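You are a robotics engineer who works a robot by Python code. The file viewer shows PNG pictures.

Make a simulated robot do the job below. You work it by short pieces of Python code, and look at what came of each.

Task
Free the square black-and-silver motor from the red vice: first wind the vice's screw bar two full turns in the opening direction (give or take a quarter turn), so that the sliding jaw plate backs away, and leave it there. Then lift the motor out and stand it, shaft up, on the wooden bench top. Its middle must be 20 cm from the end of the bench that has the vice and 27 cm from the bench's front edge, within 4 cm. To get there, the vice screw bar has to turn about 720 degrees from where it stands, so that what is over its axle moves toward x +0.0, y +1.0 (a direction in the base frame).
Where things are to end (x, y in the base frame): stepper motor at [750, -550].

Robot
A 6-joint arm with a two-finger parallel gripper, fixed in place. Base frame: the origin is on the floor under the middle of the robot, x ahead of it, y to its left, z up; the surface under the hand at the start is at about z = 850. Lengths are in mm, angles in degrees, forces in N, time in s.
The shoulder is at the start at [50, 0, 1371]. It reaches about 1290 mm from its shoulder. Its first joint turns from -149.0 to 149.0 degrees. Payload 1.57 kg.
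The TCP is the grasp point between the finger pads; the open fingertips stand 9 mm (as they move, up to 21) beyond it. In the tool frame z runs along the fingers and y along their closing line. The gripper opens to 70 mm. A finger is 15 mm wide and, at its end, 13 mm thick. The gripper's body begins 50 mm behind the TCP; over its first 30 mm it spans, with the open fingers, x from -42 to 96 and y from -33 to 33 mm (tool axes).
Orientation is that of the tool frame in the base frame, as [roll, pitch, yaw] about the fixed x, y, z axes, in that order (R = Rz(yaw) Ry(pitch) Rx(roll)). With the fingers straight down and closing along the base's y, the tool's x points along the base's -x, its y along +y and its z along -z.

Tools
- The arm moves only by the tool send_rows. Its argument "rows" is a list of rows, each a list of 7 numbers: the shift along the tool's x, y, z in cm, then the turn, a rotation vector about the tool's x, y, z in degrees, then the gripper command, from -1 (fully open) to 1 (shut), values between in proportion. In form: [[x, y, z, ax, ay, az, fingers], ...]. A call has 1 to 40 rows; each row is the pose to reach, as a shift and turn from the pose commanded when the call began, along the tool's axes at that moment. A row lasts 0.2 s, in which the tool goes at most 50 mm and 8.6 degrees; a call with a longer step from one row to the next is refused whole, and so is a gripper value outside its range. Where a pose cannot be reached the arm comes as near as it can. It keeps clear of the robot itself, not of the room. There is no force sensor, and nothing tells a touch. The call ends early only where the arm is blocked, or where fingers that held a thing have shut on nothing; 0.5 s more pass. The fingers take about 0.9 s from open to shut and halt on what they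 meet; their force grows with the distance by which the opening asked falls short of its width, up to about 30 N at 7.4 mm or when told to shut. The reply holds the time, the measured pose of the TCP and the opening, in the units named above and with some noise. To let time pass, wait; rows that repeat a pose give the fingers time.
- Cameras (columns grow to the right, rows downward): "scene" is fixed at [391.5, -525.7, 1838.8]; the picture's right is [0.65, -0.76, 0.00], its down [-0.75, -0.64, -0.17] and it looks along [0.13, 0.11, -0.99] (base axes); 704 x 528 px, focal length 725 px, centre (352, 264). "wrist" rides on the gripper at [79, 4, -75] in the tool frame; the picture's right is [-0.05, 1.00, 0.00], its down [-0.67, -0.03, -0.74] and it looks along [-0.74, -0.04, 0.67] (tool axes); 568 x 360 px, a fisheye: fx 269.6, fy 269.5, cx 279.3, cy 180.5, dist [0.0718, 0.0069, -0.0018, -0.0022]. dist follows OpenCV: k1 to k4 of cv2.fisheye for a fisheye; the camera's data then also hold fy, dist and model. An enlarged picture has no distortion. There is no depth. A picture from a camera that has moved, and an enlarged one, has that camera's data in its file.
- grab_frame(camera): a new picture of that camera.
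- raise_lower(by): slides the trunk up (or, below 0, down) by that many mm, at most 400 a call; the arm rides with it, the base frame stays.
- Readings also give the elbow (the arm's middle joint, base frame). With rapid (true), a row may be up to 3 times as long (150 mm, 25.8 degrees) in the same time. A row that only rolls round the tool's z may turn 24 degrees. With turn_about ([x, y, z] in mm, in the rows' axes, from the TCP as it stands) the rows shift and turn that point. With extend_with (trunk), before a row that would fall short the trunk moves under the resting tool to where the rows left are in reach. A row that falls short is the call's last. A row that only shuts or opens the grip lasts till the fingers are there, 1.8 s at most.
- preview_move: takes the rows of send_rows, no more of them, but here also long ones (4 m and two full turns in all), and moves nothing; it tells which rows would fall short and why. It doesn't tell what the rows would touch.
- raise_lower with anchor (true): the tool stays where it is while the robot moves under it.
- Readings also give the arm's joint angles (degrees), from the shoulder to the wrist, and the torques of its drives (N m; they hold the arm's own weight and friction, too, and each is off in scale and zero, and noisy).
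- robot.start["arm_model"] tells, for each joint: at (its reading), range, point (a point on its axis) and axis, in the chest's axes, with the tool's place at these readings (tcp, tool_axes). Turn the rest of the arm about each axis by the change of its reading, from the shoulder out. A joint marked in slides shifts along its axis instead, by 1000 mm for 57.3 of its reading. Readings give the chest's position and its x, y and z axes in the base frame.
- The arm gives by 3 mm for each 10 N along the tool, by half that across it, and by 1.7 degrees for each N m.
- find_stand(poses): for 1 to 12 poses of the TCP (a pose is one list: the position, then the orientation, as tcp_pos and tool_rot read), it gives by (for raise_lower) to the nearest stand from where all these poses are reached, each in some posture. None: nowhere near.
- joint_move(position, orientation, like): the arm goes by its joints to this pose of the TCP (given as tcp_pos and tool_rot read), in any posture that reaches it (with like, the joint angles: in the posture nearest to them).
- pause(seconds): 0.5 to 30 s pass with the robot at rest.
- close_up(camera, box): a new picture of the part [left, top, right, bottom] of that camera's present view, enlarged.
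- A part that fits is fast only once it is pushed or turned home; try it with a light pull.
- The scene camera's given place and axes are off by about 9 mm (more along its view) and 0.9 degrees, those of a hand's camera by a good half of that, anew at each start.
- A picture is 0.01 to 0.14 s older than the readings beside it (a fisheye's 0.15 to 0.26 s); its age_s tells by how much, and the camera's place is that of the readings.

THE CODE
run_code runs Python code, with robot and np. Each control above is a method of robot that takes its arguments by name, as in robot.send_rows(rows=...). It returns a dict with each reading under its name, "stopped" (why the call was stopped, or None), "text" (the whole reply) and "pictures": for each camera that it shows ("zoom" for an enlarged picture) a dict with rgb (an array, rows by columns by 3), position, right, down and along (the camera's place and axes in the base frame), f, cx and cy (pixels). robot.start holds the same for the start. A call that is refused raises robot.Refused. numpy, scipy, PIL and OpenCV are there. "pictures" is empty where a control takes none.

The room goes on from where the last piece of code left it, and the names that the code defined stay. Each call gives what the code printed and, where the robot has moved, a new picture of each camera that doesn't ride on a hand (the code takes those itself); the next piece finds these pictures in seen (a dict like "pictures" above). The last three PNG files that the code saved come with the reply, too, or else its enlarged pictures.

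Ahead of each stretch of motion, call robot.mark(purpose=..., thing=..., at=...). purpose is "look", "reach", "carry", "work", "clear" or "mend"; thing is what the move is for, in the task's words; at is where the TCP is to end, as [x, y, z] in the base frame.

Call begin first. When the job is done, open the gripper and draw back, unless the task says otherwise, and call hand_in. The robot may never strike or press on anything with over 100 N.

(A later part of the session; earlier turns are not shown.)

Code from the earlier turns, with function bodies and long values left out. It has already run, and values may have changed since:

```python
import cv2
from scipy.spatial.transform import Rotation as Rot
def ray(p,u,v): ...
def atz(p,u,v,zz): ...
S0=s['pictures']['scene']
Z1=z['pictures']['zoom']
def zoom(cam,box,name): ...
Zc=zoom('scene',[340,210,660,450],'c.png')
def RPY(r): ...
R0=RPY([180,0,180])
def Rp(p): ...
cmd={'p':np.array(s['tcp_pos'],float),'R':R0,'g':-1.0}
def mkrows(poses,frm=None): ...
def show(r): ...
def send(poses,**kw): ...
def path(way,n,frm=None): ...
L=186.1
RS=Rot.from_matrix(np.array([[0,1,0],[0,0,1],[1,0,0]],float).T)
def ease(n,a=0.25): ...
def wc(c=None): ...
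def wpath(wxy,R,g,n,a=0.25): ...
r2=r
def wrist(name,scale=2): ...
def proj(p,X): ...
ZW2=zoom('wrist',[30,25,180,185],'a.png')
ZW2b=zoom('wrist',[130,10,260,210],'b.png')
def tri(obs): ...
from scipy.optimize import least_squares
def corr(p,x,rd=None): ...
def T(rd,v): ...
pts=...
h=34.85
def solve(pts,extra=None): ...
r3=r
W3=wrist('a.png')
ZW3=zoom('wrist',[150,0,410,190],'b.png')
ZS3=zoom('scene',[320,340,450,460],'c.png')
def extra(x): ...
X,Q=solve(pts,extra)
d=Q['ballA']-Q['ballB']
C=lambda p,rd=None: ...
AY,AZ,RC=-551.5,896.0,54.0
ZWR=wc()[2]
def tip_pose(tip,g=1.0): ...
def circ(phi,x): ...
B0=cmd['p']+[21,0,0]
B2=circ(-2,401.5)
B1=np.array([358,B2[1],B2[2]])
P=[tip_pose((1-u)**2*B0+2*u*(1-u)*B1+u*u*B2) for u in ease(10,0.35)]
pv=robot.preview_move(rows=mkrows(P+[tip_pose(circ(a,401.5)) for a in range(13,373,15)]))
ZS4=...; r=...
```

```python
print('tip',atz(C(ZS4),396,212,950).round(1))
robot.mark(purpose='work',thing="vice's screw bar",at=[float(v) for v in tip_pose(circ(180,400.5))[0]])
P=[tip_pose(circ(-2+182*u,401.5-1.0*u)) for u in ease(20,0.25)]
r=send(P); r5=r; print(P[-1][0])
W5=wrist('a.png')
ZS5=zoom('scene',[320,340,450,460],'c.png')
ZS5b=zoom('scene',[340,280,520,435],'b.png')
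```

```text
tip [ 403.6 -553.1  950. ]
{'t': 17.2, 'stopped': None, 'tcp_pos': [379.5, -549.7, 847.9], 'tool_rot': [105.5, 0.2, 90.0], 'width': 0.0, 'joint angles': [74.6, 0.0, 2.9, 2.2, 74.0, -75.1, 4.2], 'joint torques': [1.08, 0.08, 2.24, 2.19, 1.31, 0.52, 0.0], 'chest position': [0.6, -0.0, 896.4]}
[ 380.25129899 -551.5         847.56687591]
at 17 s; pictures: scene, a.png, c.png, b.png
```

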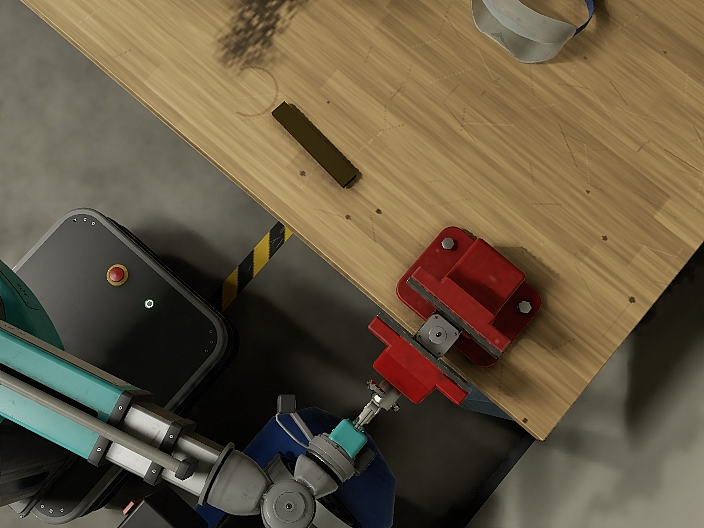

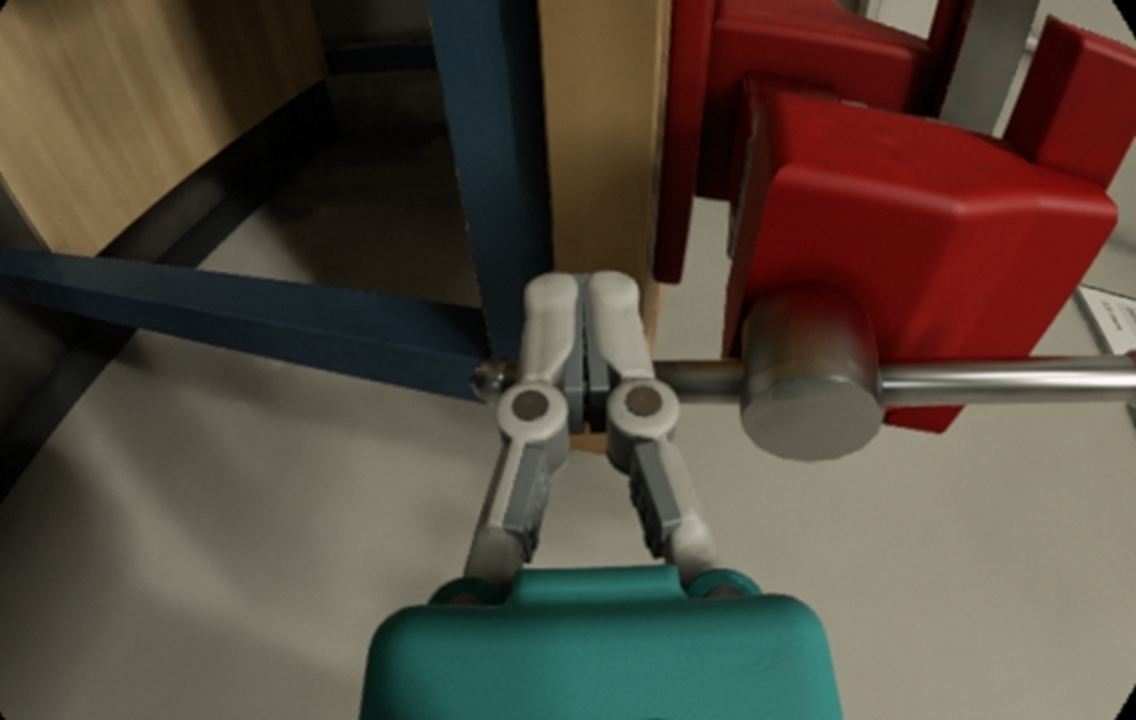

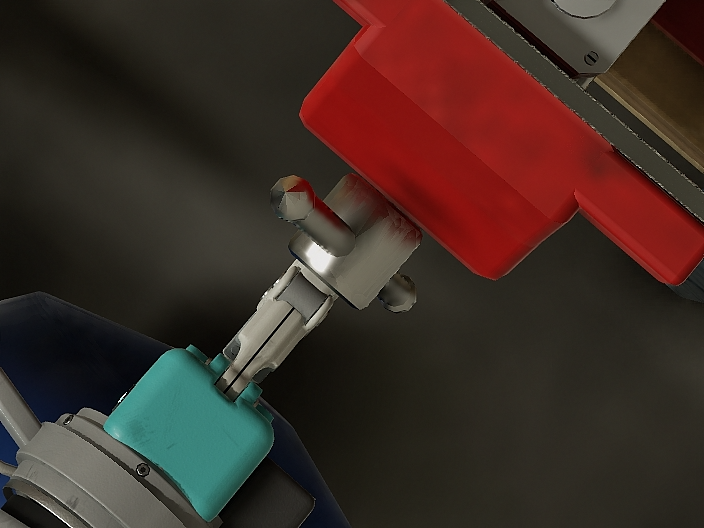

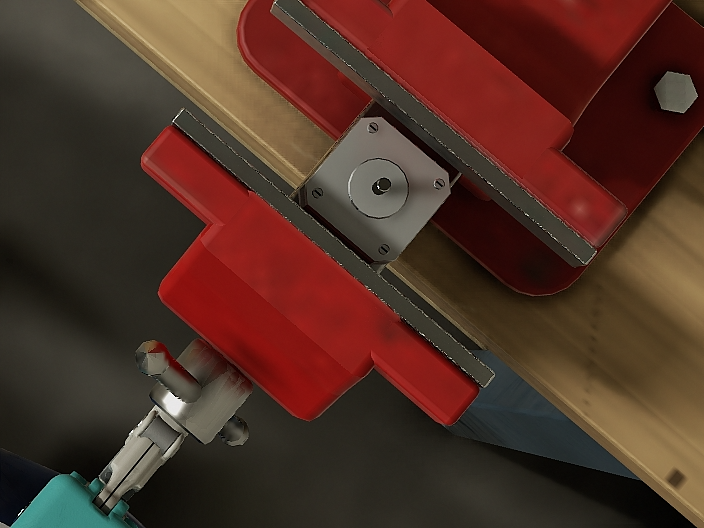

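```python
print('jaw shift',(atz(C(ZS5b),494,375,974)-atz(C(Z1),499,369,974)).round(2))
b=atz(C(ZS5),293,198,896+74); print('ball',b.round(1),np.degrees(np.arcsin((b[1]-AY)/75.3)))
PH=734
def xof(phi): return 401-6*(phi-16)/360+2.2*max(0,1-(phi-180)/50)
P=[tip_pose(circ(ph,xof(ph))) for ph in 180+(PH-180)*ease(40,0.1)]
pv=robot.preview_move(rows=mkrows(P)); print(pv['text'])
if 'every row' in pv['text']:
    robot.mark(purpose='work',thing="vice's screw bar",at=[float(v) for v in P[-1][0]])
    r=send(P); r6=r; print(P[-1][0])
    W6=wrist('a.png')
    ZS6=zoom('scene',[320,340,450,460],'c.png')
    ZS6b=zoom('scene',[340,280,520,435],'b.png')
```

```text
jaw shift [-2.72  0.02  0.  ]
ball [ 387.9 -528.9  970. ] 17.495924071867634
every row is in reach
{'t': 25.4, 'stopped': None, 'tcp_pos': [368.8, -538.1, 943.5], 'tool_rot': [75.4, 0.1, 89.9], 'width': 0.0, 'joint angles': [75.6, 0.0, 2.4, 1.8, 105.1, -75.8, -3.7], 'joint torques': [-0.94, 0.07, -1.48, -1.45, 0.95, -0.47, 0.09], 'chest position': [1.5, 0.3, 897.2]}
[ 368.69288633 -538.43621764  943.17426302]
at 25 s; pictures: scene, a.png, c.png, b.png
```

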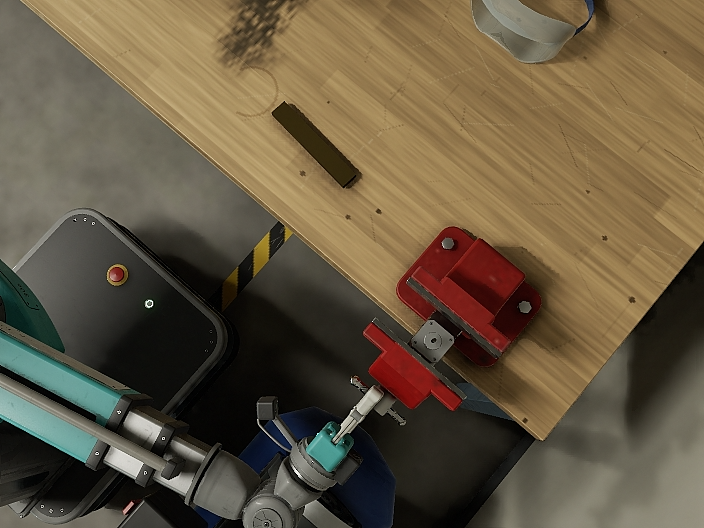

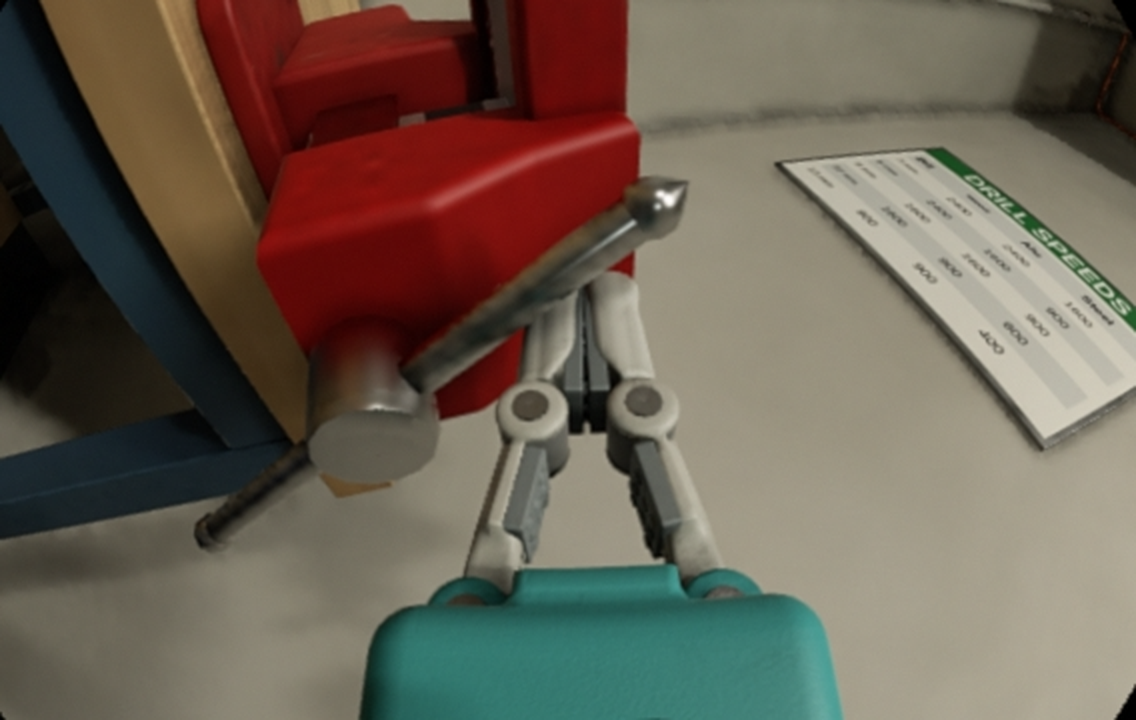

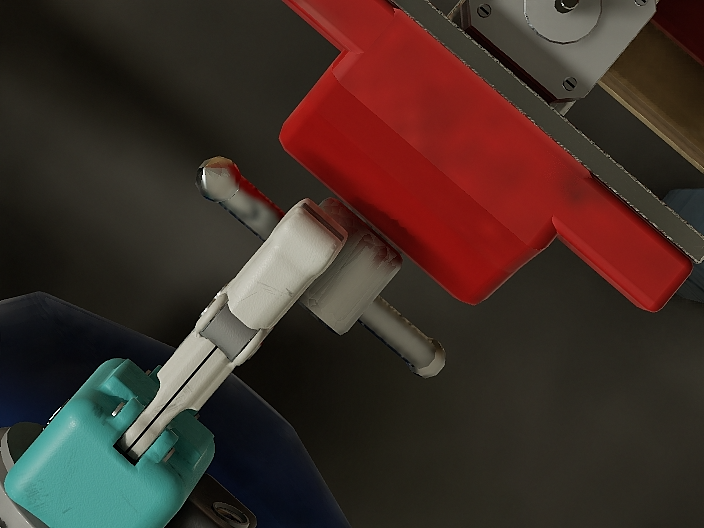

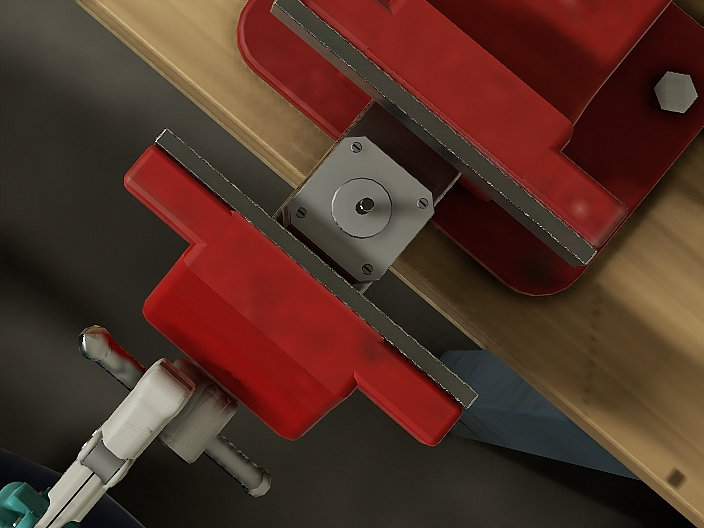

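```python
print('jaw shift',(atz(C(ZS6b),477,396,974)-atz(C(Z1),499,369,974)).round(2))
bt,e=tri([(C(ZS6),203,169),(C(W6,r6),343,91.5)]); print(bt,e,np.degrees(np.arctan2(bt[1]-AY,bt[2]-AZ)))
sc=[(356,147),(423,202),(367,269),(301,213)]
for zz in (945,950,955):
    q=np.array([atz(C(ZS6b),*u,zz) for u in sc]); print(zz,q.mean(0).round(1),np.linalg.norm(q-np.roll(q,1,0),axis=1).round(1), q.round(1).tolist())
print('shaft',atz(C(ZS6b),366,204,973.4))
ZW6=zoom('wrist',[140,0,290,100],'a.png')
ZM=zoom('scene',[400,310,470,372],'b.png')
```

```text
jaw shift [-12.1   -0.05   0.  ]
[ 377.7 -505.4  964.7] [0.2, 0.2] 33.86293391919385
945 [ 478.1 -551.7  945. ] [31.4 31.1 31.8 31. ] [[493.7, -536.1, 945.0], [494.1, -567.3, 945.0], [462.3, -567.2, 945.0], [462.3, -536.3, 945.0]]
950 [ 477.6 -551.5  950. ] [31.2 31.  31.6 30.8] [[493.1, -536.0, 950.0], [493.5, -567.0, 950.0], [461.9, -567.0, 950.0], [461.9, -536.2, 950.0]]
955 [ 477.1 -551.4  955. ] [31.  30.8 31.4 30.6] [[492.5, -535.9, 955.0], [492.9, -566.7, 955.0], [461.5, -566.7, 955.0], [461.4, -536.1, 955.0]]
shaft [ 477.05200936 -551.04102992  973.4       ]
at 25 s; pictures: a.png, b.png
```

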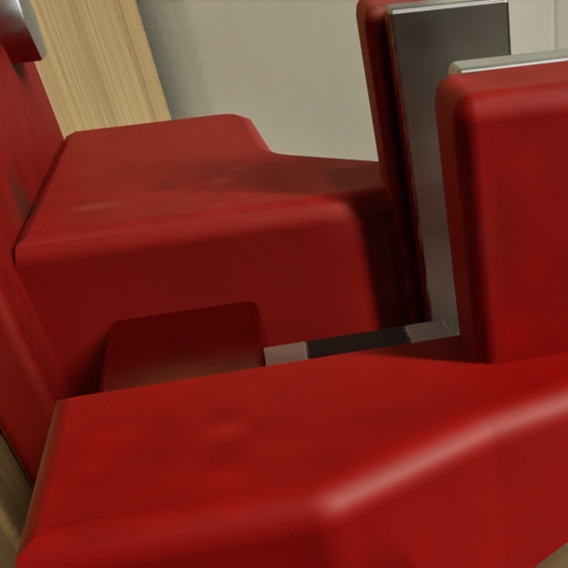

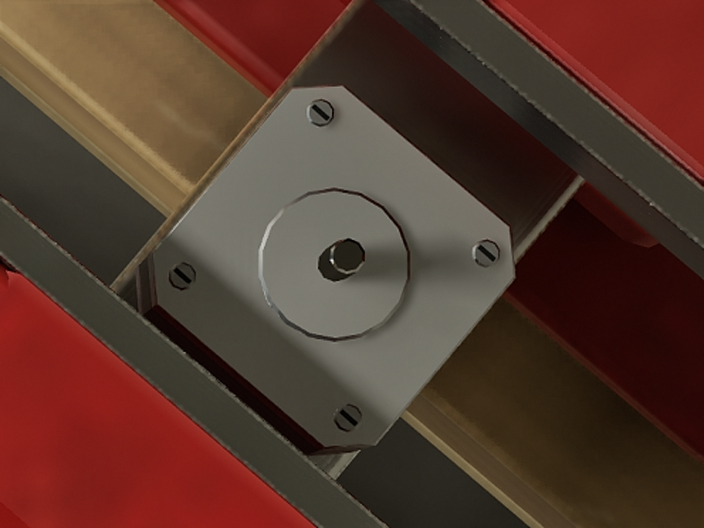

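```python
def atx(p,u,v,xx):
    d=ray(p,u,v); o=np.array(p['position']); return o+d*(xx-o[0])/d[0]
for uv in [(264,348),(306,343),(404,326),(443,321)]: print(atx(C(ZW6,r6),*uv,494.5).round(1))
robot.mark(purpose='clear',thing="vice's screw bar",at=[float(v) for v in cmd['p']+[0,0,305]])
r=robot.raise_lower(by=305); show(r); cmd['p']=cmd['p']+[0,0,305]
assert r['stopped'] is None
P=wpath([477.2,-551.4],R0,-1,20)
pv=robot.preview_move(rows=mkrows(P)); print(pv['text'])
if 'every row' in pv['text']:
    robot.mark(purpose='reach',thing="stepper motor",at=[477.2,-551.4,938])
    r=send(P); r7=r; print(P[-1][0])
    W7=wrist('a.png')
```

```text
[ 494.5 -528.9  909.9]
[ 494.5 -529.2  919. ]
[ 494.5 -529.   940.8]
[ 494.5 -529.2  949.6]
{'t': 29.2, 'stopped': None, 'tcp_pos': [368.2, -537.9, 1248.6], 'tool_rot': [75.7, -0.1, 89.8], 'width': 0.0, 'joint angles': [75.5, 0.0, 2.4, 1.8, 104.8, -75.8, -3.6], 'joint torques': [0.17, 0.06, -0.11, -0.12, 1.2, -0.1, -0.02], 'chest position': [-0.2, 0.6, 1202.0]}
every row is in reach
{'t': 33.5, 'stopped': None, 'tcp_pos': [478.1, -550.0, 1015.1], 'tool_rot': [-180.0, 0.0, -179.7], 'width': 68.4, 'joint angles': [52.2, 0.0, 6.5, 5.9, -0.1, -89.9, -52.5], 'joint torques': [-0.43, 0.06, -0.22, -0.07, -0.04, -0.09, -0.01], 'chest position': [0.0, 0.5, 1201.6]}
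[ 477.2 -551.4 1015.8]
at 34 s; pictures: scene, a.png
```

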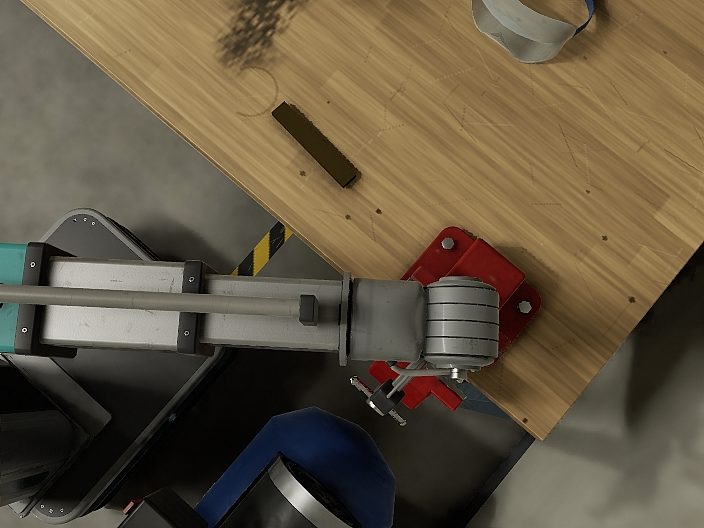

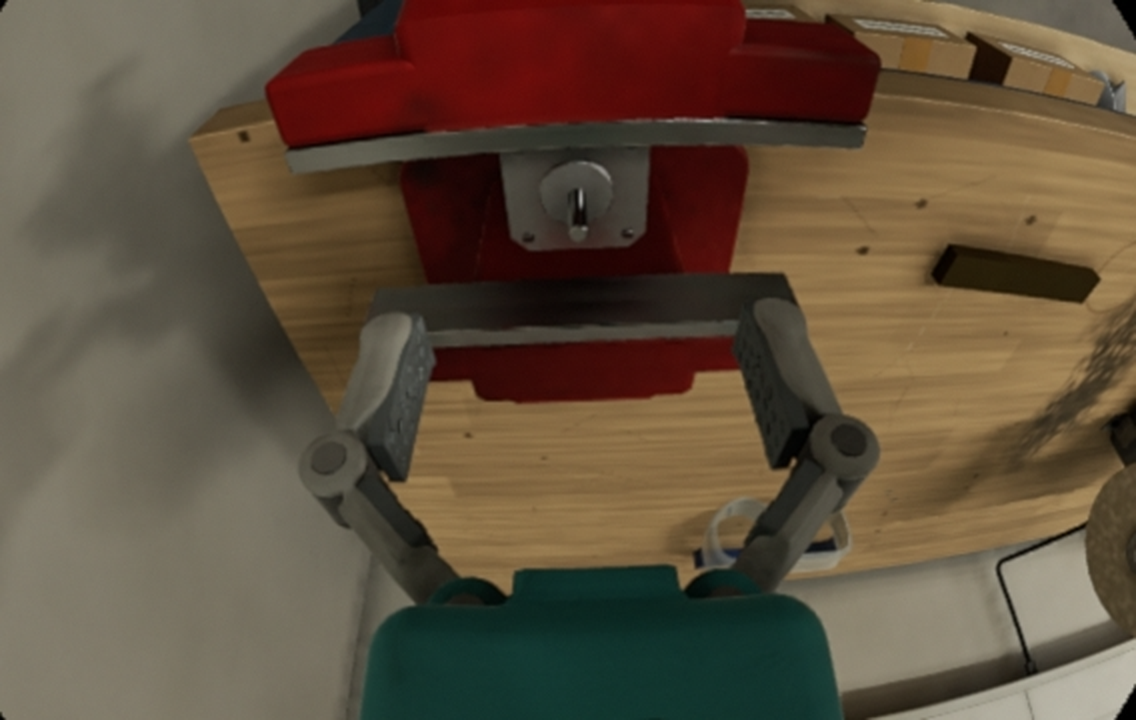

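```python
sh=atz(C(W7,r7),289,117,973.4); print('shaft',sh.round(1),'boss',atz(C(W7,r7),288,96.5,952).round(1))
print('screws',atz(C(W7,r7),264,119,950).round(1),atz(C(W7,r7),314,116.5,950).round(1))
assert np.hypot(*(sh[:2]-cmd['p'][:2]))<4
robot.mark(purpose='reach',thing="stepper motor",at=[477.2,-551.4,939])
dz=939-cmd['p'][2]
r=robot.raise_lower(by=float(dz)); show(r); cmd['p']=cmd['p']+[0,0,dz]
assert r['stopped'] is None
r=send([(cmd['p'],R0,1.0)]); r8=r
W8=wrist('a.png')
```

```text
shaft [ 475.3 -553.5  973.4] boss [ 475.8 -553.5  952. ]
screws [ 492.3 -568.7  950. ] [ 491.7 -537.9  950. ]
{'t': 35.0, 'stopped': None, 'tcp_pos': [477.8, -550.5, 938.5], 'tool_rot': [-180.0, 0.0, -179.7], 'width': 68.4, 'joint angles': [52.2, 0.0, 6.5, 5.9, 0.0, -89.9, -52.4], 'joint torques': [-0.12, 0.07, -0.02, -0.1, -0.03, -0.01, 0.0], 'chest position': [0.5, -1.0, 1126.7]}
{'t': 36.2, 'stopped': None, 'tcp_pos': [478.0, -550.7, 938.5], 'tool_rot': [179.9, 0.0, -179.7], 'width': 42.0, 'joint angles': [52.2, 0.0, 6.5, 5.9, 0.0, -90.0, -52.4], 'joint torques': [-0.21, 0.08, 0.54, 0.41, -0.11, 0.08, 0.03], 'chest position': [0.6, -1.1, 1126.8]}
at 36 s; pictures: scene, a.png
```

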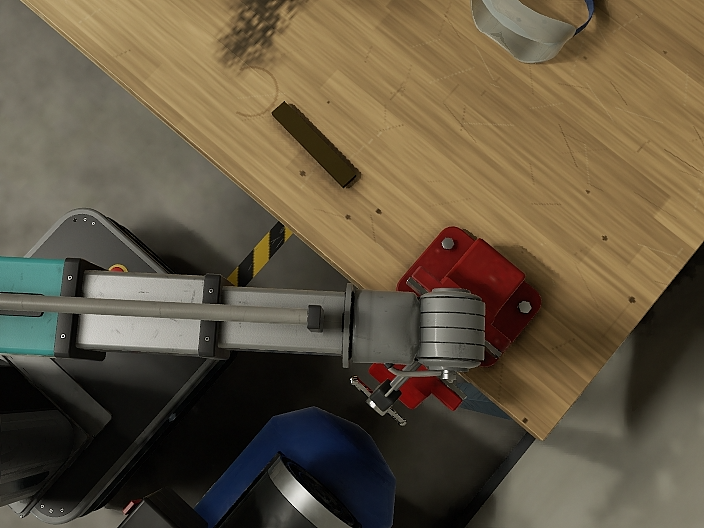

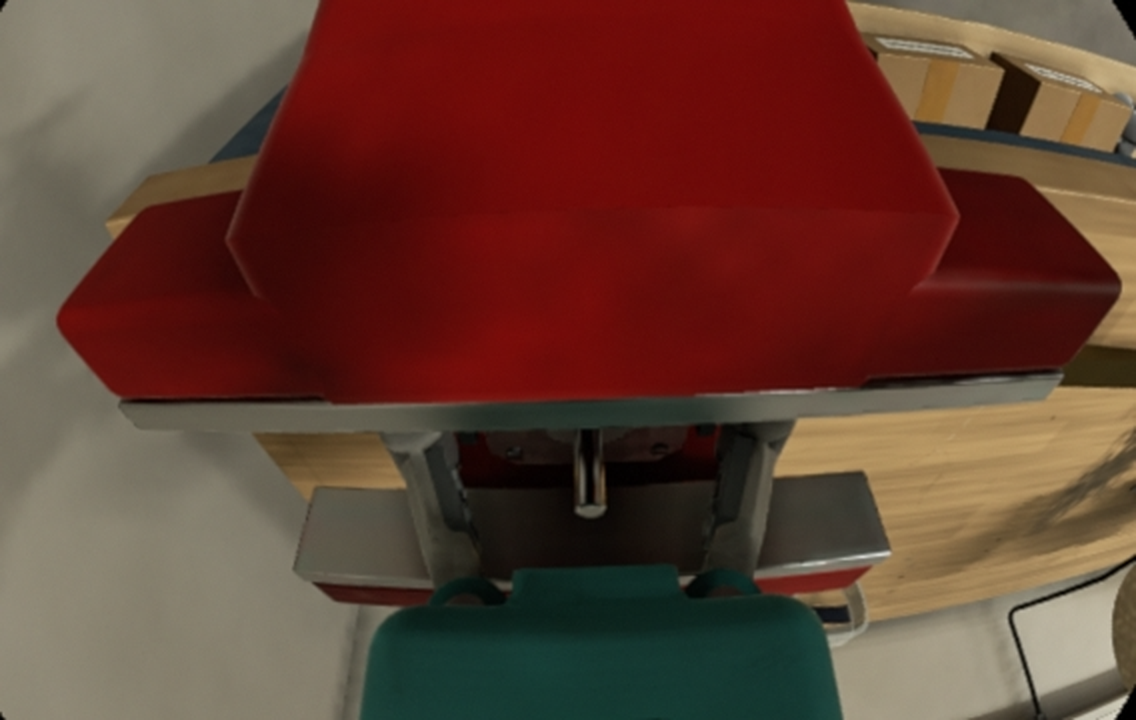

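```python
print('vice rear',atz(C(Zc),360,100,940).round(1),atz(C(Zc),435,180,860).round(1))
robot.mark(purpose='carry',thing="stepper motor",at=[751.5,-550,878.5])
r=robot.raise_lower(by=92); show(r); cmd['p']=cmd['p']+[0,0,92]; r9=r
W9=wrist('a.png')
assert r['stopped'] is None and r['width']>38
P=wpath([751.5,-550],R0,1.0,12,0.4)
r=send(P); r10=r
W10=wrist('b.png')
```

```text
vice rear [ 619.7 -551.1  940. ] [ 631.4 -620.6  860. ]
{'t': 37.9, 'stopped': None, 'tcp_pos': [477.4, -550.9, 1031.6], 'tool_rot': [-180.0, 0.0, -179.7], 'width': 42.0, 'joint angles': [52.2, 0.0, 6.5, 5.9, 0.0, -89.9, -52.4], 'joint torques': [-0.05, 0.07, 0.14, 0.09, -0.03, -0.09, 0.0], 'chest position': [0.3, -1.0, 1217.4]}
{'t': 40.4, 'stopped': None, 'tcp_pos': [753.1, -549.7, 1031.8], 'tool_rot': [-180.0, 0.0, -179.8], 'width': 42.0, 'joint angles': [38.0, 0.0, 12.0, 11.5, -0.1, -90.0, -38.3], 'joint torques': [0.21, 0.08, -0.55, -0.51, 0.05, 0.05, -0.01], 'chest position': [0.4, -0.9, 1217.7]}
at 40 s; pictures: scene, a.png, b.png
```

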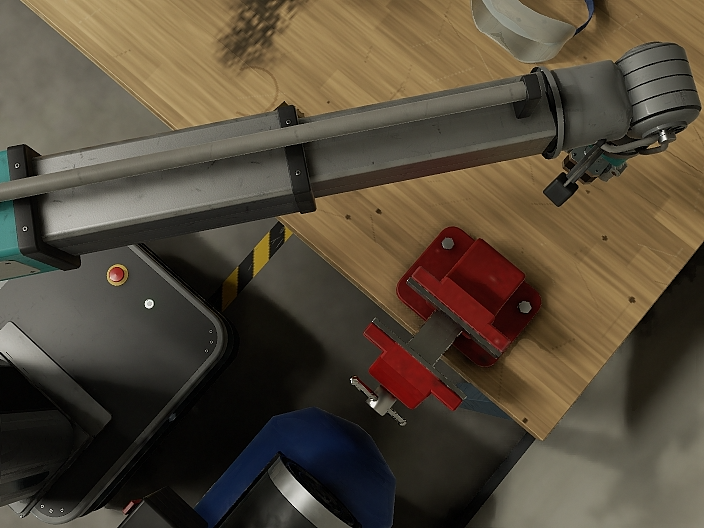

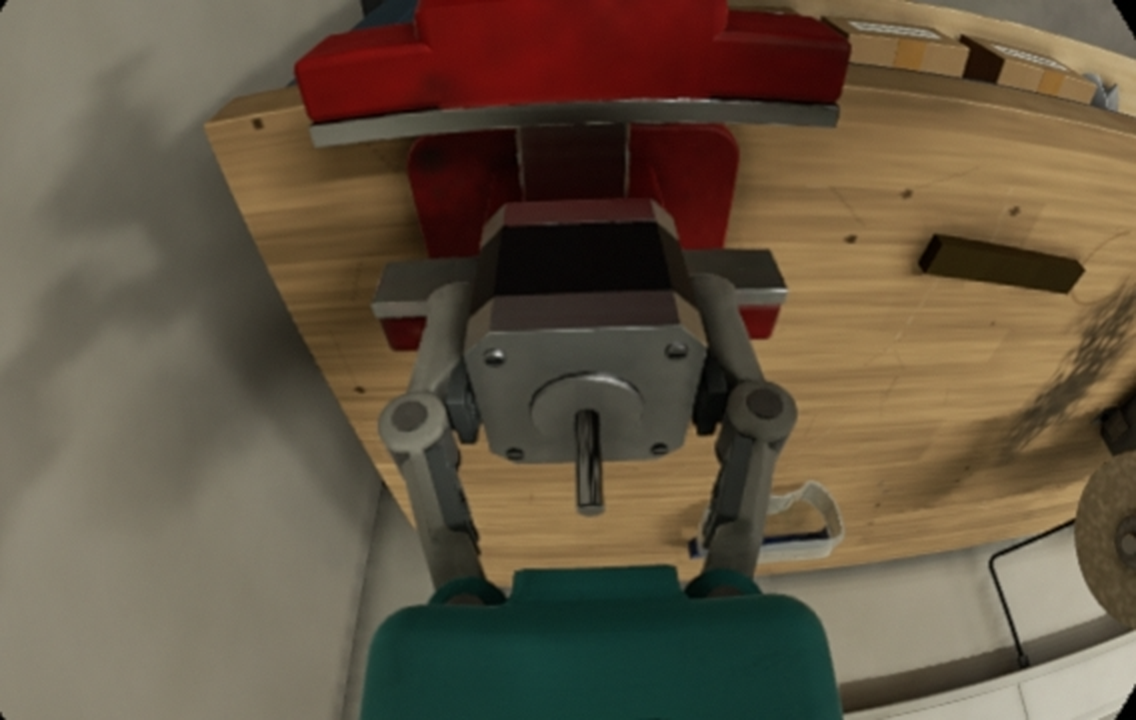

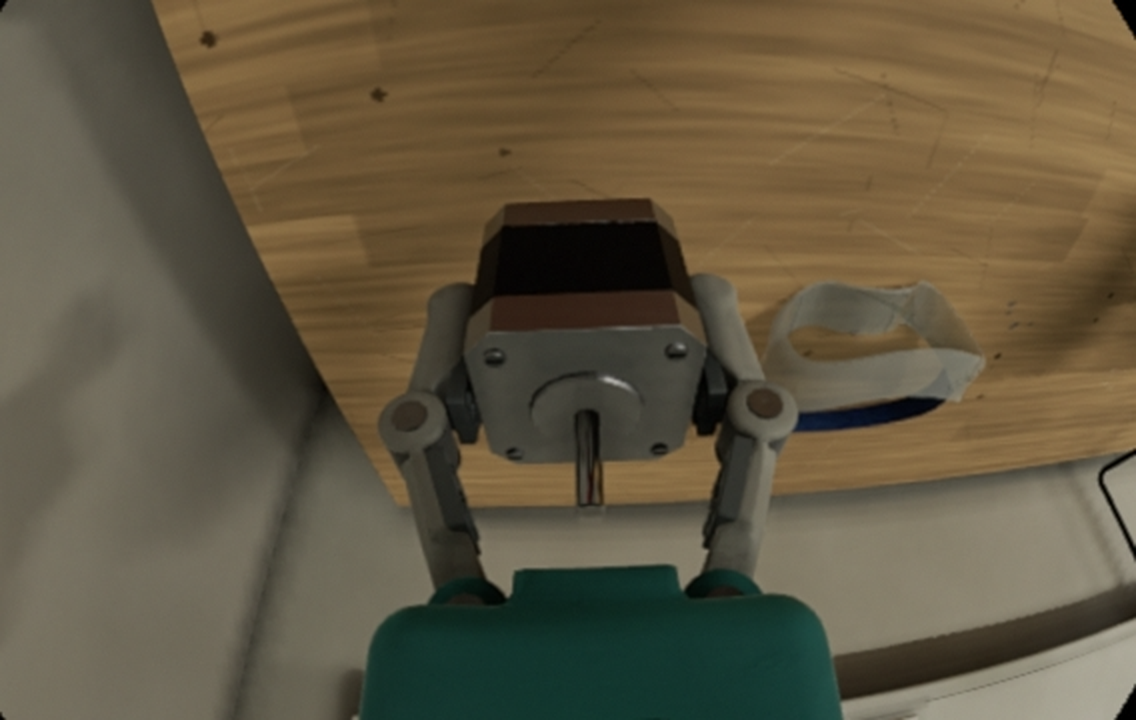

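```python
Wc=C(W10,r10)
for zz in (1041,1043,1045):
    q=np.array([atz(Wc,u/2,v/2,zz) for u,v in [(494,356),(676,350),(659,449),(515,453)]]); print(zz,q.mean(0).round(1),np.linalg.norm(q-np.roll(q,1,0),axis=1).round(1))
t_=atz(Wc,292,164.5,1042.5); print('top edge',t_.round(1),'bottom',atx(Wc,289,100.5,t_[0]).round(1), r10['tcp_pos'])
print(tri([(Wc,104,19.5),(C(Zc),642,197)]),tri([(Wc,189,47.5),(C(Zc),582,62),(C(W7,r7),234,217.5)]),tri([(Wc,252,76),(C(W7,r7),272,229)]))
```

```text
1041 [ 754.3 -550.4 1041. ] [31.4 31.5 31.6 31.3]
1043 [ 751.6 -550.5 1043. ] [30.4 30.4 30.5 30.3]
1045 [ 749.  -550.5 1045. ] [29.4 29.4 29.5 29.3]
top edge [ 731.3 -550.6 1042.5] bottom [ 731.3 -550.6 1003.8] [753.1, -549.7, 1031.8]
(array([ 712.5, -727.8,  842.8]), [1.0, 1.0]) (array([ 757.7, -646.5,  841.9]), [1.4, 1.5, 0.1]) (array([ 798. , -586.9,  840.5]), [0.0, 0.0])
at 40 s; pictures: none, as the robot has not moved
```

```python
ZK=zoom('wrist',[90,5,270,100],'a.png')
ZK2=zoom('scene',[560,150,690,320],'b.png')
pts2={k:(v[0],list(v[1])) for k,v in pts.items()}
pts2['k1'][1].extend([(W10,r10,103.7,19.2),(W9,r9,179.7,194.5)])
pts2['k2'][1].extend([(W10,r10,188.8,47.2),(W7,r7,233.8,217.3)])
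pts2['k0'][1].extend([(W7,r7,121.7,67.8),(W9,r9,128.6,61.5)])
pts2['corner'][1].extend([(W7,r7,95,68.5),(W9,r9,102.3,62.3),(W8,r8,53,112)])
X2,Q2=solve(pts2,extra)
```

```text
cost 39.81353124353032 128 max 2.0 112
[-8.6400e+00  6.3500e+00  1.0060e+01  5.2000e-01  7.0000e-01  1.5000e-01
  2.9600e+00 -5.8300e+00  2.5500e+00  1.1000e-01 -1.0000e-01  9.0000e-02
  6.8200e+00  9.2000e+00 -2.3550e+01  8.4754e+02]
corner [ 482.4 -749.6  847.6] [0.7 1.  0.8]
k0 [ 487.5 -716.8  847.8] [0.7 0.9 0.8]
k1 [ 711.2 -727.   847.4] [1.  1.1 1. ]
k2 [ 755.6 -645.8  847.3] [1.1 1.  1. ]
bartip [ 390.7 -510.4  968.2] [0.8 0.4 0.5]
ballA [ 390.1 -514.1  961.2] [1.2 0.8 1. ]
ballB [ 391. -589.  830.] [1.1 1.  1.4]
hubf [ 379.4 -551.1  895.8] [0.7 0.5 0.6]
shaft [ 489.  -551.7  973. ] [0.9 0.6 0.8]
fj [ 510.8 -622.6  973.8] [0.9 0.7 0.9]
mj [ 462.8 -623.4  973.5] [0.8 0.7 0.9]
at 40 s; pictures: a.png, b.png
```

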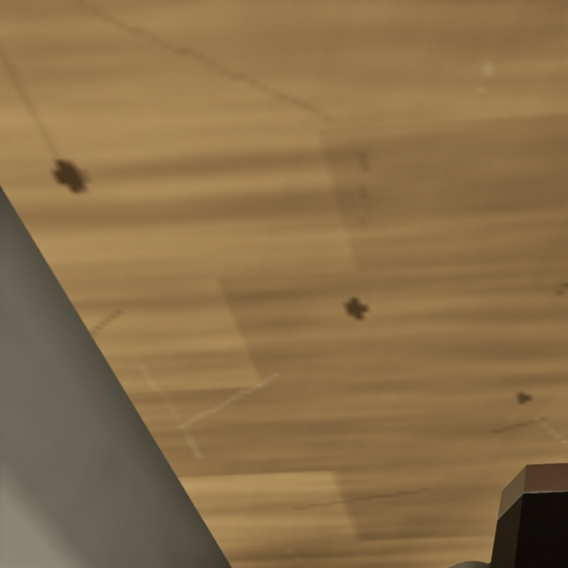

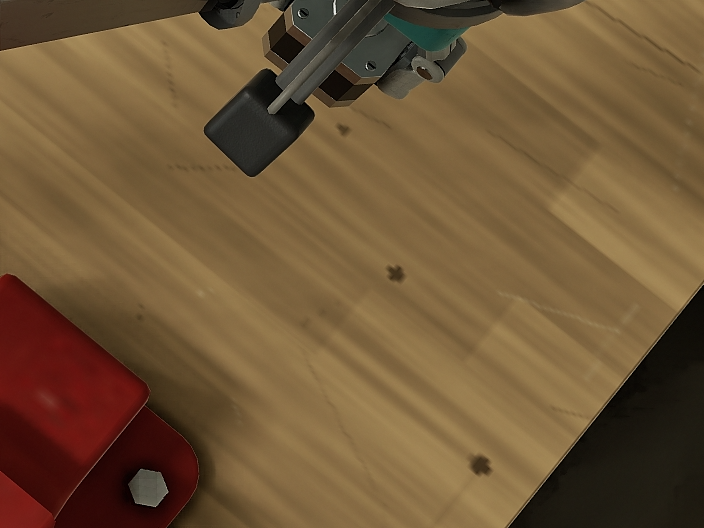

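```python
X=X2
robot.mark(purpose='carry',thing="stepper motor",at=[751.5,-550,877])
r=robot.raise_lower(by=-154.5); show(r); cmd['p']=cmd['p']+[0,0,-154.5]; r11=r; print(cmd['p'])
W11=wrist('a.png')
ZK3=zoom('scene',[510,150,610,235],'b.png')
```

```text
{'t': 42.6, 'stopped': None, 'tcp_pos': [753.3, -549.0, 876.4], 'tool_rot': [179.9, 0.0, -179.7], 'width': 42.0, 'joint angles': [38.0, 0.0, 12.0, 11.5, 0.0, -89.9, -38.2], 'joint torques': [-0.21, 0.09, 0.08, 0.04, -0.01, -0.04, -0.01], 'chest position': [-0.4, -0.2, 1063.8]}
[ 751.5 -550.   876.5]
at 43 s; pictures: scene, a.png, b.png
```

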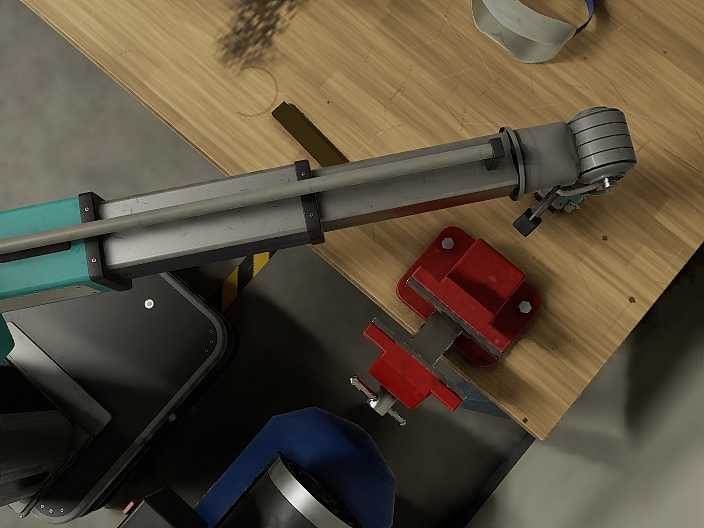

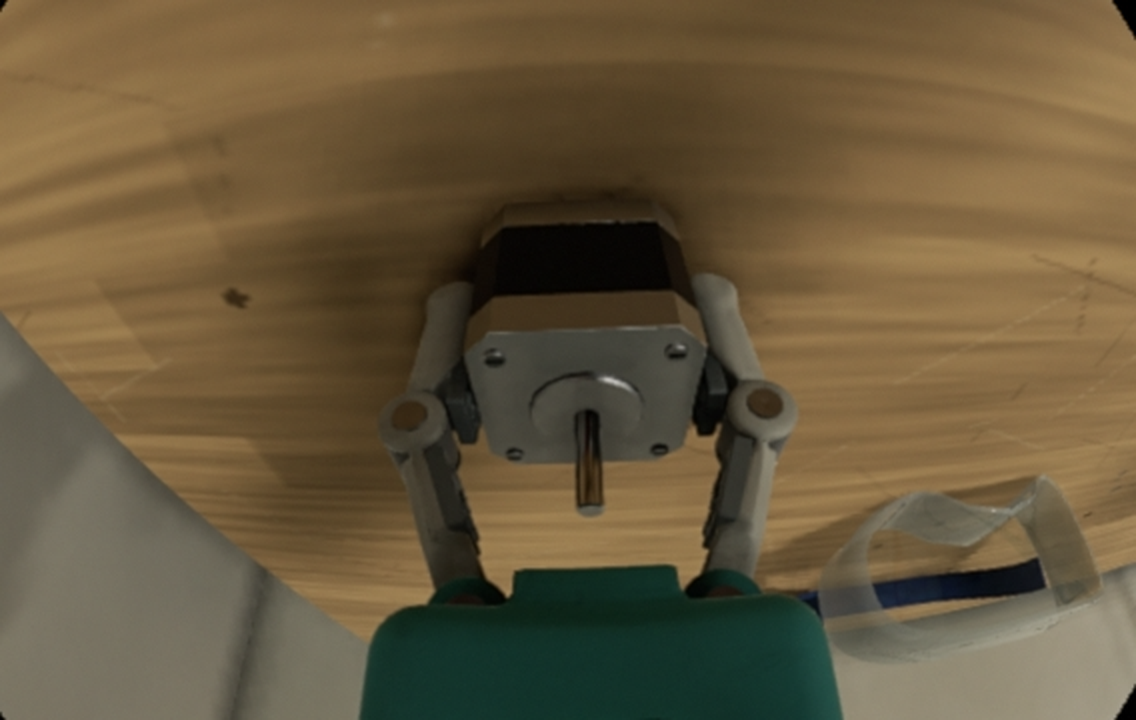

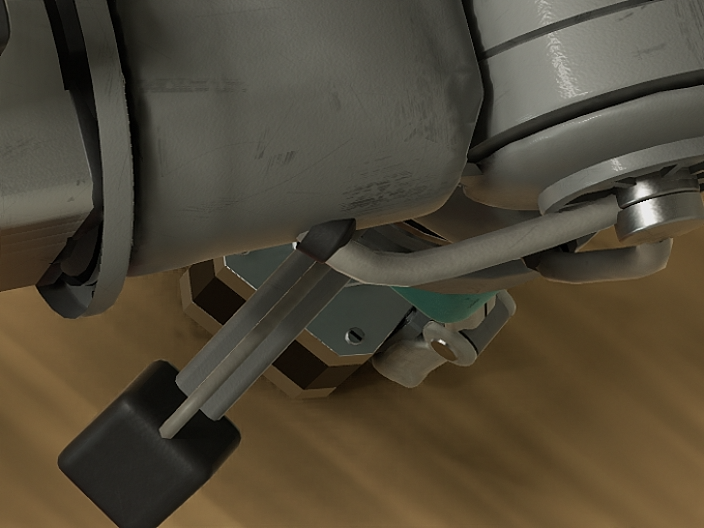

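```python
k,e=tri([(C(W10,r10),188.8,47.2),(C(W11,r11),117.8,148.8)]); print(k,e,'motor bottom',r11['tcp_pos'][2]-29.5)
gap=r11['tcp_pos'][2]-29.5-k[2]; print('gap',gap)
if gap<2:
    robot.mark(purpose='clear',thing="stepper motor",at=[751.5,-550,1030])
    r=send([(cmd['p'],R0,-1.0)])
    W12=wrist('a.png')
    assert r['width']>60
    r=robot.raise_lower(by=155); show(r); cmd['p']=cmd['p']+[0,0,155]; r13=r
    W13=wrist('b.png')
    ZE=zoom('scene',[330,150,660,450],'c.png')
```

```text
[ 757.5 -646.7  844.5] [0.8, 0.8] motor bottom 846.9
gap 2.3999999999999773
at 43 s; pictures: none, as the robot has not moved
```

```python
def shift(A,B,box):
    a=cv2.cvtColor(A['rgb'],cv2.COLOR_RGB2GRAY).astype(np.float32)[box[1]:box[3],box[0]:box[2]]; b=cv2.cvtColor(B['rgb'],cv2.COLOR_RGB2GRAY).astype(np.float32)[box[1]:box[3],box[0]:box[2]]
    M=np.eye(2,3,dtype=np.float32); cc,M=cv2.findTransformECC(a,b,M,cv2.MOTION_TRANSLATION,(3,100,1e-6),None,1); return M[:,2].round(2),round(cc,2)
for box in [(239,170,256,187),(330,167,346,183),(250,220,266,230),(322,218,337,229),(194,199,214,217),(373,193,393,211)]: print(box,shift(W9,W10,box),shift(W10,W11,box))
pts2['k2'][1].append((W11,r11,117.8,148.8))
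X3,Q3=solve(pts2,extra)
for XX in (X2,X3):
    Wc=corr(W11,XX,r11)
    def f(v):
        R=Rot.from_rotvec(v[3:6],degrees=True); o=[]
        for m,uv in [((-15.5,-15.5,0.5),(494,357)),((-15.5,15.5,0.5),(676,351)),((15.5,15.5,0.5),(659,449)),((15.5,-15.5,0.5),(515,454)),((-21.1,-16.2,0),(490,331)),((-21.1,16.2,0),(680,325)),((-21.1,-16.2,-v[6]),(505,204)),((-21.1,16.2,-v[6]),(651,198))]:
            o+=list(proj(Wc,v[:3]+R.apply(m))-(np.array(uv)/2-0.25))
        return o+list(v[3:6]/0.5)
    o=least_squares(f,[752,-550,887,0,0,0,40]); print(o.x.round(1),o.cost)
```

```text
(239, 170, 256, 187) (array([-0.07,  0.05], dtype=float32), 0.71) (array([0.02, 0.04], dtype=float32), 0.95)
(330, 167, 346, 183) (array([0.07, 0.16], dtype=float32), 0.89) (array([0.01, 0.14], dtype=float32), 0.97)
(250, 220, 266, 230) (array([-0.51, -0.14], dtype=float32), 0.9) (array([0.01, 0.04], dtype=float32), 0.92)
(322, 218, 337, 229) (array([0.06, 0.03], dtype=float32), 1.0) (array([0.12, 0.14], dtype=float32), 0.95)
(194, 199, 214, 217) (array([0.31, 0.46], dtype=float32), 0.63) (array([-0.35, -0.04], dtype=float32), 0.81)
(373, 193, 393, 211) (array([-0.23, -0.05], dtype=float32), 0.89) (array([ 0.1 , -0.03], dtype=float32), 0.99)
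cost 40.153180047315736 130 max 2.0 114
[-8.7400e+00  6.3900e+00  1.0130e+01  5.2000e-01  7.0000e-01  1.8000e-01
  2.9300e+00 -5.8600e+00  2.3400e+00  1.0000e-01 -8.0000e-02  8.0000e-02
  6.8100e+00  9.0600e+00 -2.3730e+01  8.4747e+02]
corner [ 482.4 -749.6  847.6] [0.7 1.  0.8]
k0 [ 487.5 -716.8  847.8] [0.7 0.9 0.8]
k1 [ 711.1 -726.9  847.3] [1.  1.1 1. ]
k2 [ 755.4 -645.6  847.1] [1.  0.9 1. ]
bartip [ 390.5 -510.3  968.2] [0.8 0.4 0.5]
ballA [ 390.  -514.1  961.2] [1.2 0.8 1. ]
ballB [ 390.9 -589.   830.1] [1.1 1.  1.4]
hubf [ 379.2 -551.1  895.8] [0.7 0.5 0.6]
shaft [ 488.9 -551.6  973.1] [0.9 0.6 0.8]
fj [ 510.7 -622.6  973.9] [0.9 0.7 0.9]
mj [ 462.7 -623.3  973.5] [0.8 0.7 0.9]
[ 7.549e+02 -5.503e+02  8.862e+02 -1.000e-01 -2.000e-01 -0.000e+00
  4.060e+01] 2.4697972359462677
[ 7.549e+02 -5.503e+02  8.864e+02 -1.000e-01 -2.000e-01 -0.000e+00
  4.060e+01] 2.440757080463762
at 43 s; pictures: none, as the robot has not moved
```

```python
X=X3
robot.mark(purpose='clear',thing="stepper motor",at=[751.5,-550,1045])
r=send([(cmd['p'],R0,-1.0)])
assert r['width']>60
r=robot.raise_lower(by=170); show(r); cmd['p']=cmd['p']+[0,0,170]; r13=r
W13=wrist('a.png')
ZE=zoom('scene',[520,160,610,230],'b.png')
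ZF=zoom('scene',[340,280,520,435],'c.png')
```

```text
{'t': 43.6, 'stopped': None, 'tcp_pos': [753.3, -548.9, 876.4], 'tool_rot': [179.9, 0.0, -179.7], 'width': 69.8, 'joint angles': [38.0, 0.0, 12.0, 11.5, 0.0, -90.0, -38.2], 'joint torques': [0.04, 0.07, -0.14, 0.26, -0.03, -0.02, 0.0], 'chest position': [-0.8, 0.1, 1063.4]}
{'t': 45.9, 'stopped': None, 'tcp_pos': [752.6, -549.2, 1048.1], 'tool_rot': [179.9, 0.0, -179.7], 'width': 69.8, 'joint angles': [38.0, 0.0, 12.0, 11.5, 0.0, -90.0, -38.3], 'joint torques': [-0.15, 0.08, -0.08, -0.2, -0.02, 0.0, 0.01], 'chest position': [0.4, 0.8, 1234.2]}
at 46 s; pictures: scene, a.png, b.png, c.png
```

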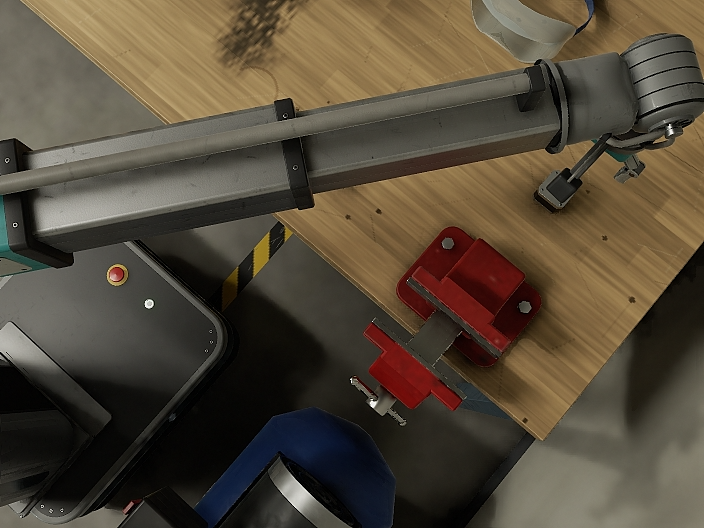

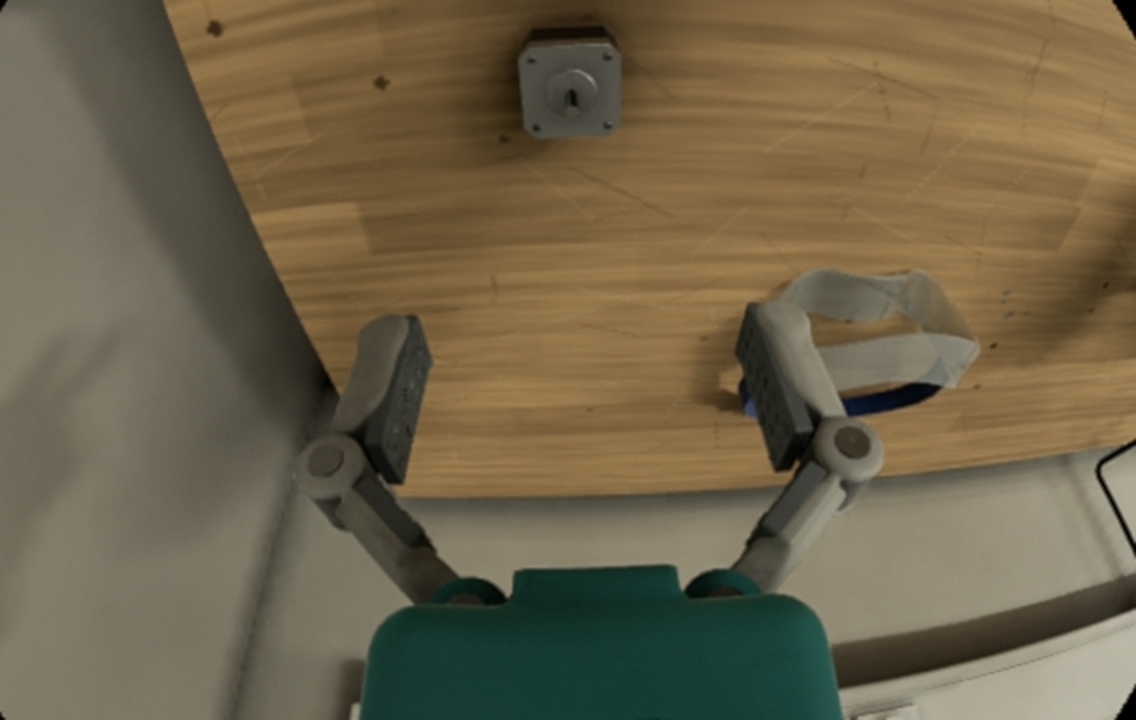

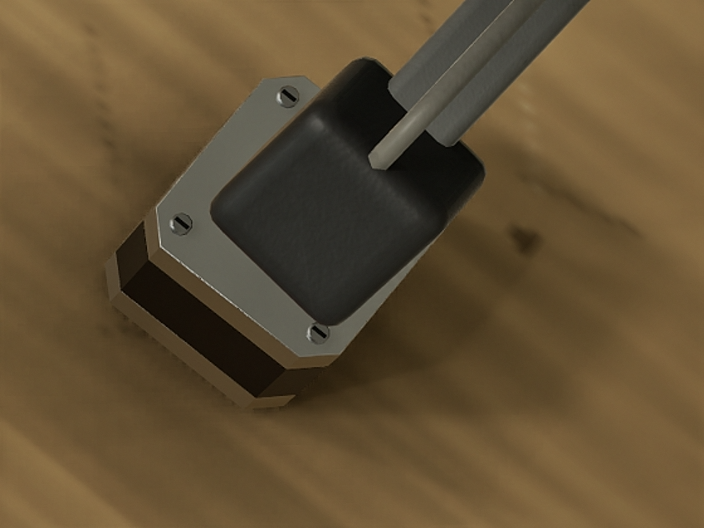

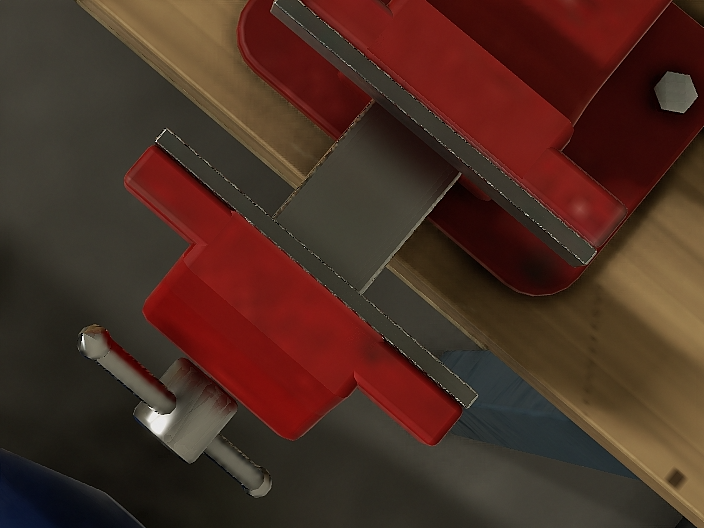

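```python
m=(atz(C(ZE),288,97,888)+atz(C(ZE),318,332,888))/2
fe=atz(C(S0),380,305,847.5); e1=atz(C(S0),541,440,847.5); e2=atz(C(S0),703,242,847.5)
print(m.round(1),'from front',round(m[0]-fe[0],1),'from end',round(m[1]-np.interp(m[0],[e1[0],e2[0]],[e1[1],e2[1]]),1), atz(C(W13,r13),285.5,46,889).round(1))
```

```text
[ 754.4 -551.2  888. ] from front 275.4 from end 201.0 [ 755.  -551.5  889. ]
at 46 s; pictures: none, as the robot has not moved
```

Request:
hand_in()

```text
Handed in.
```

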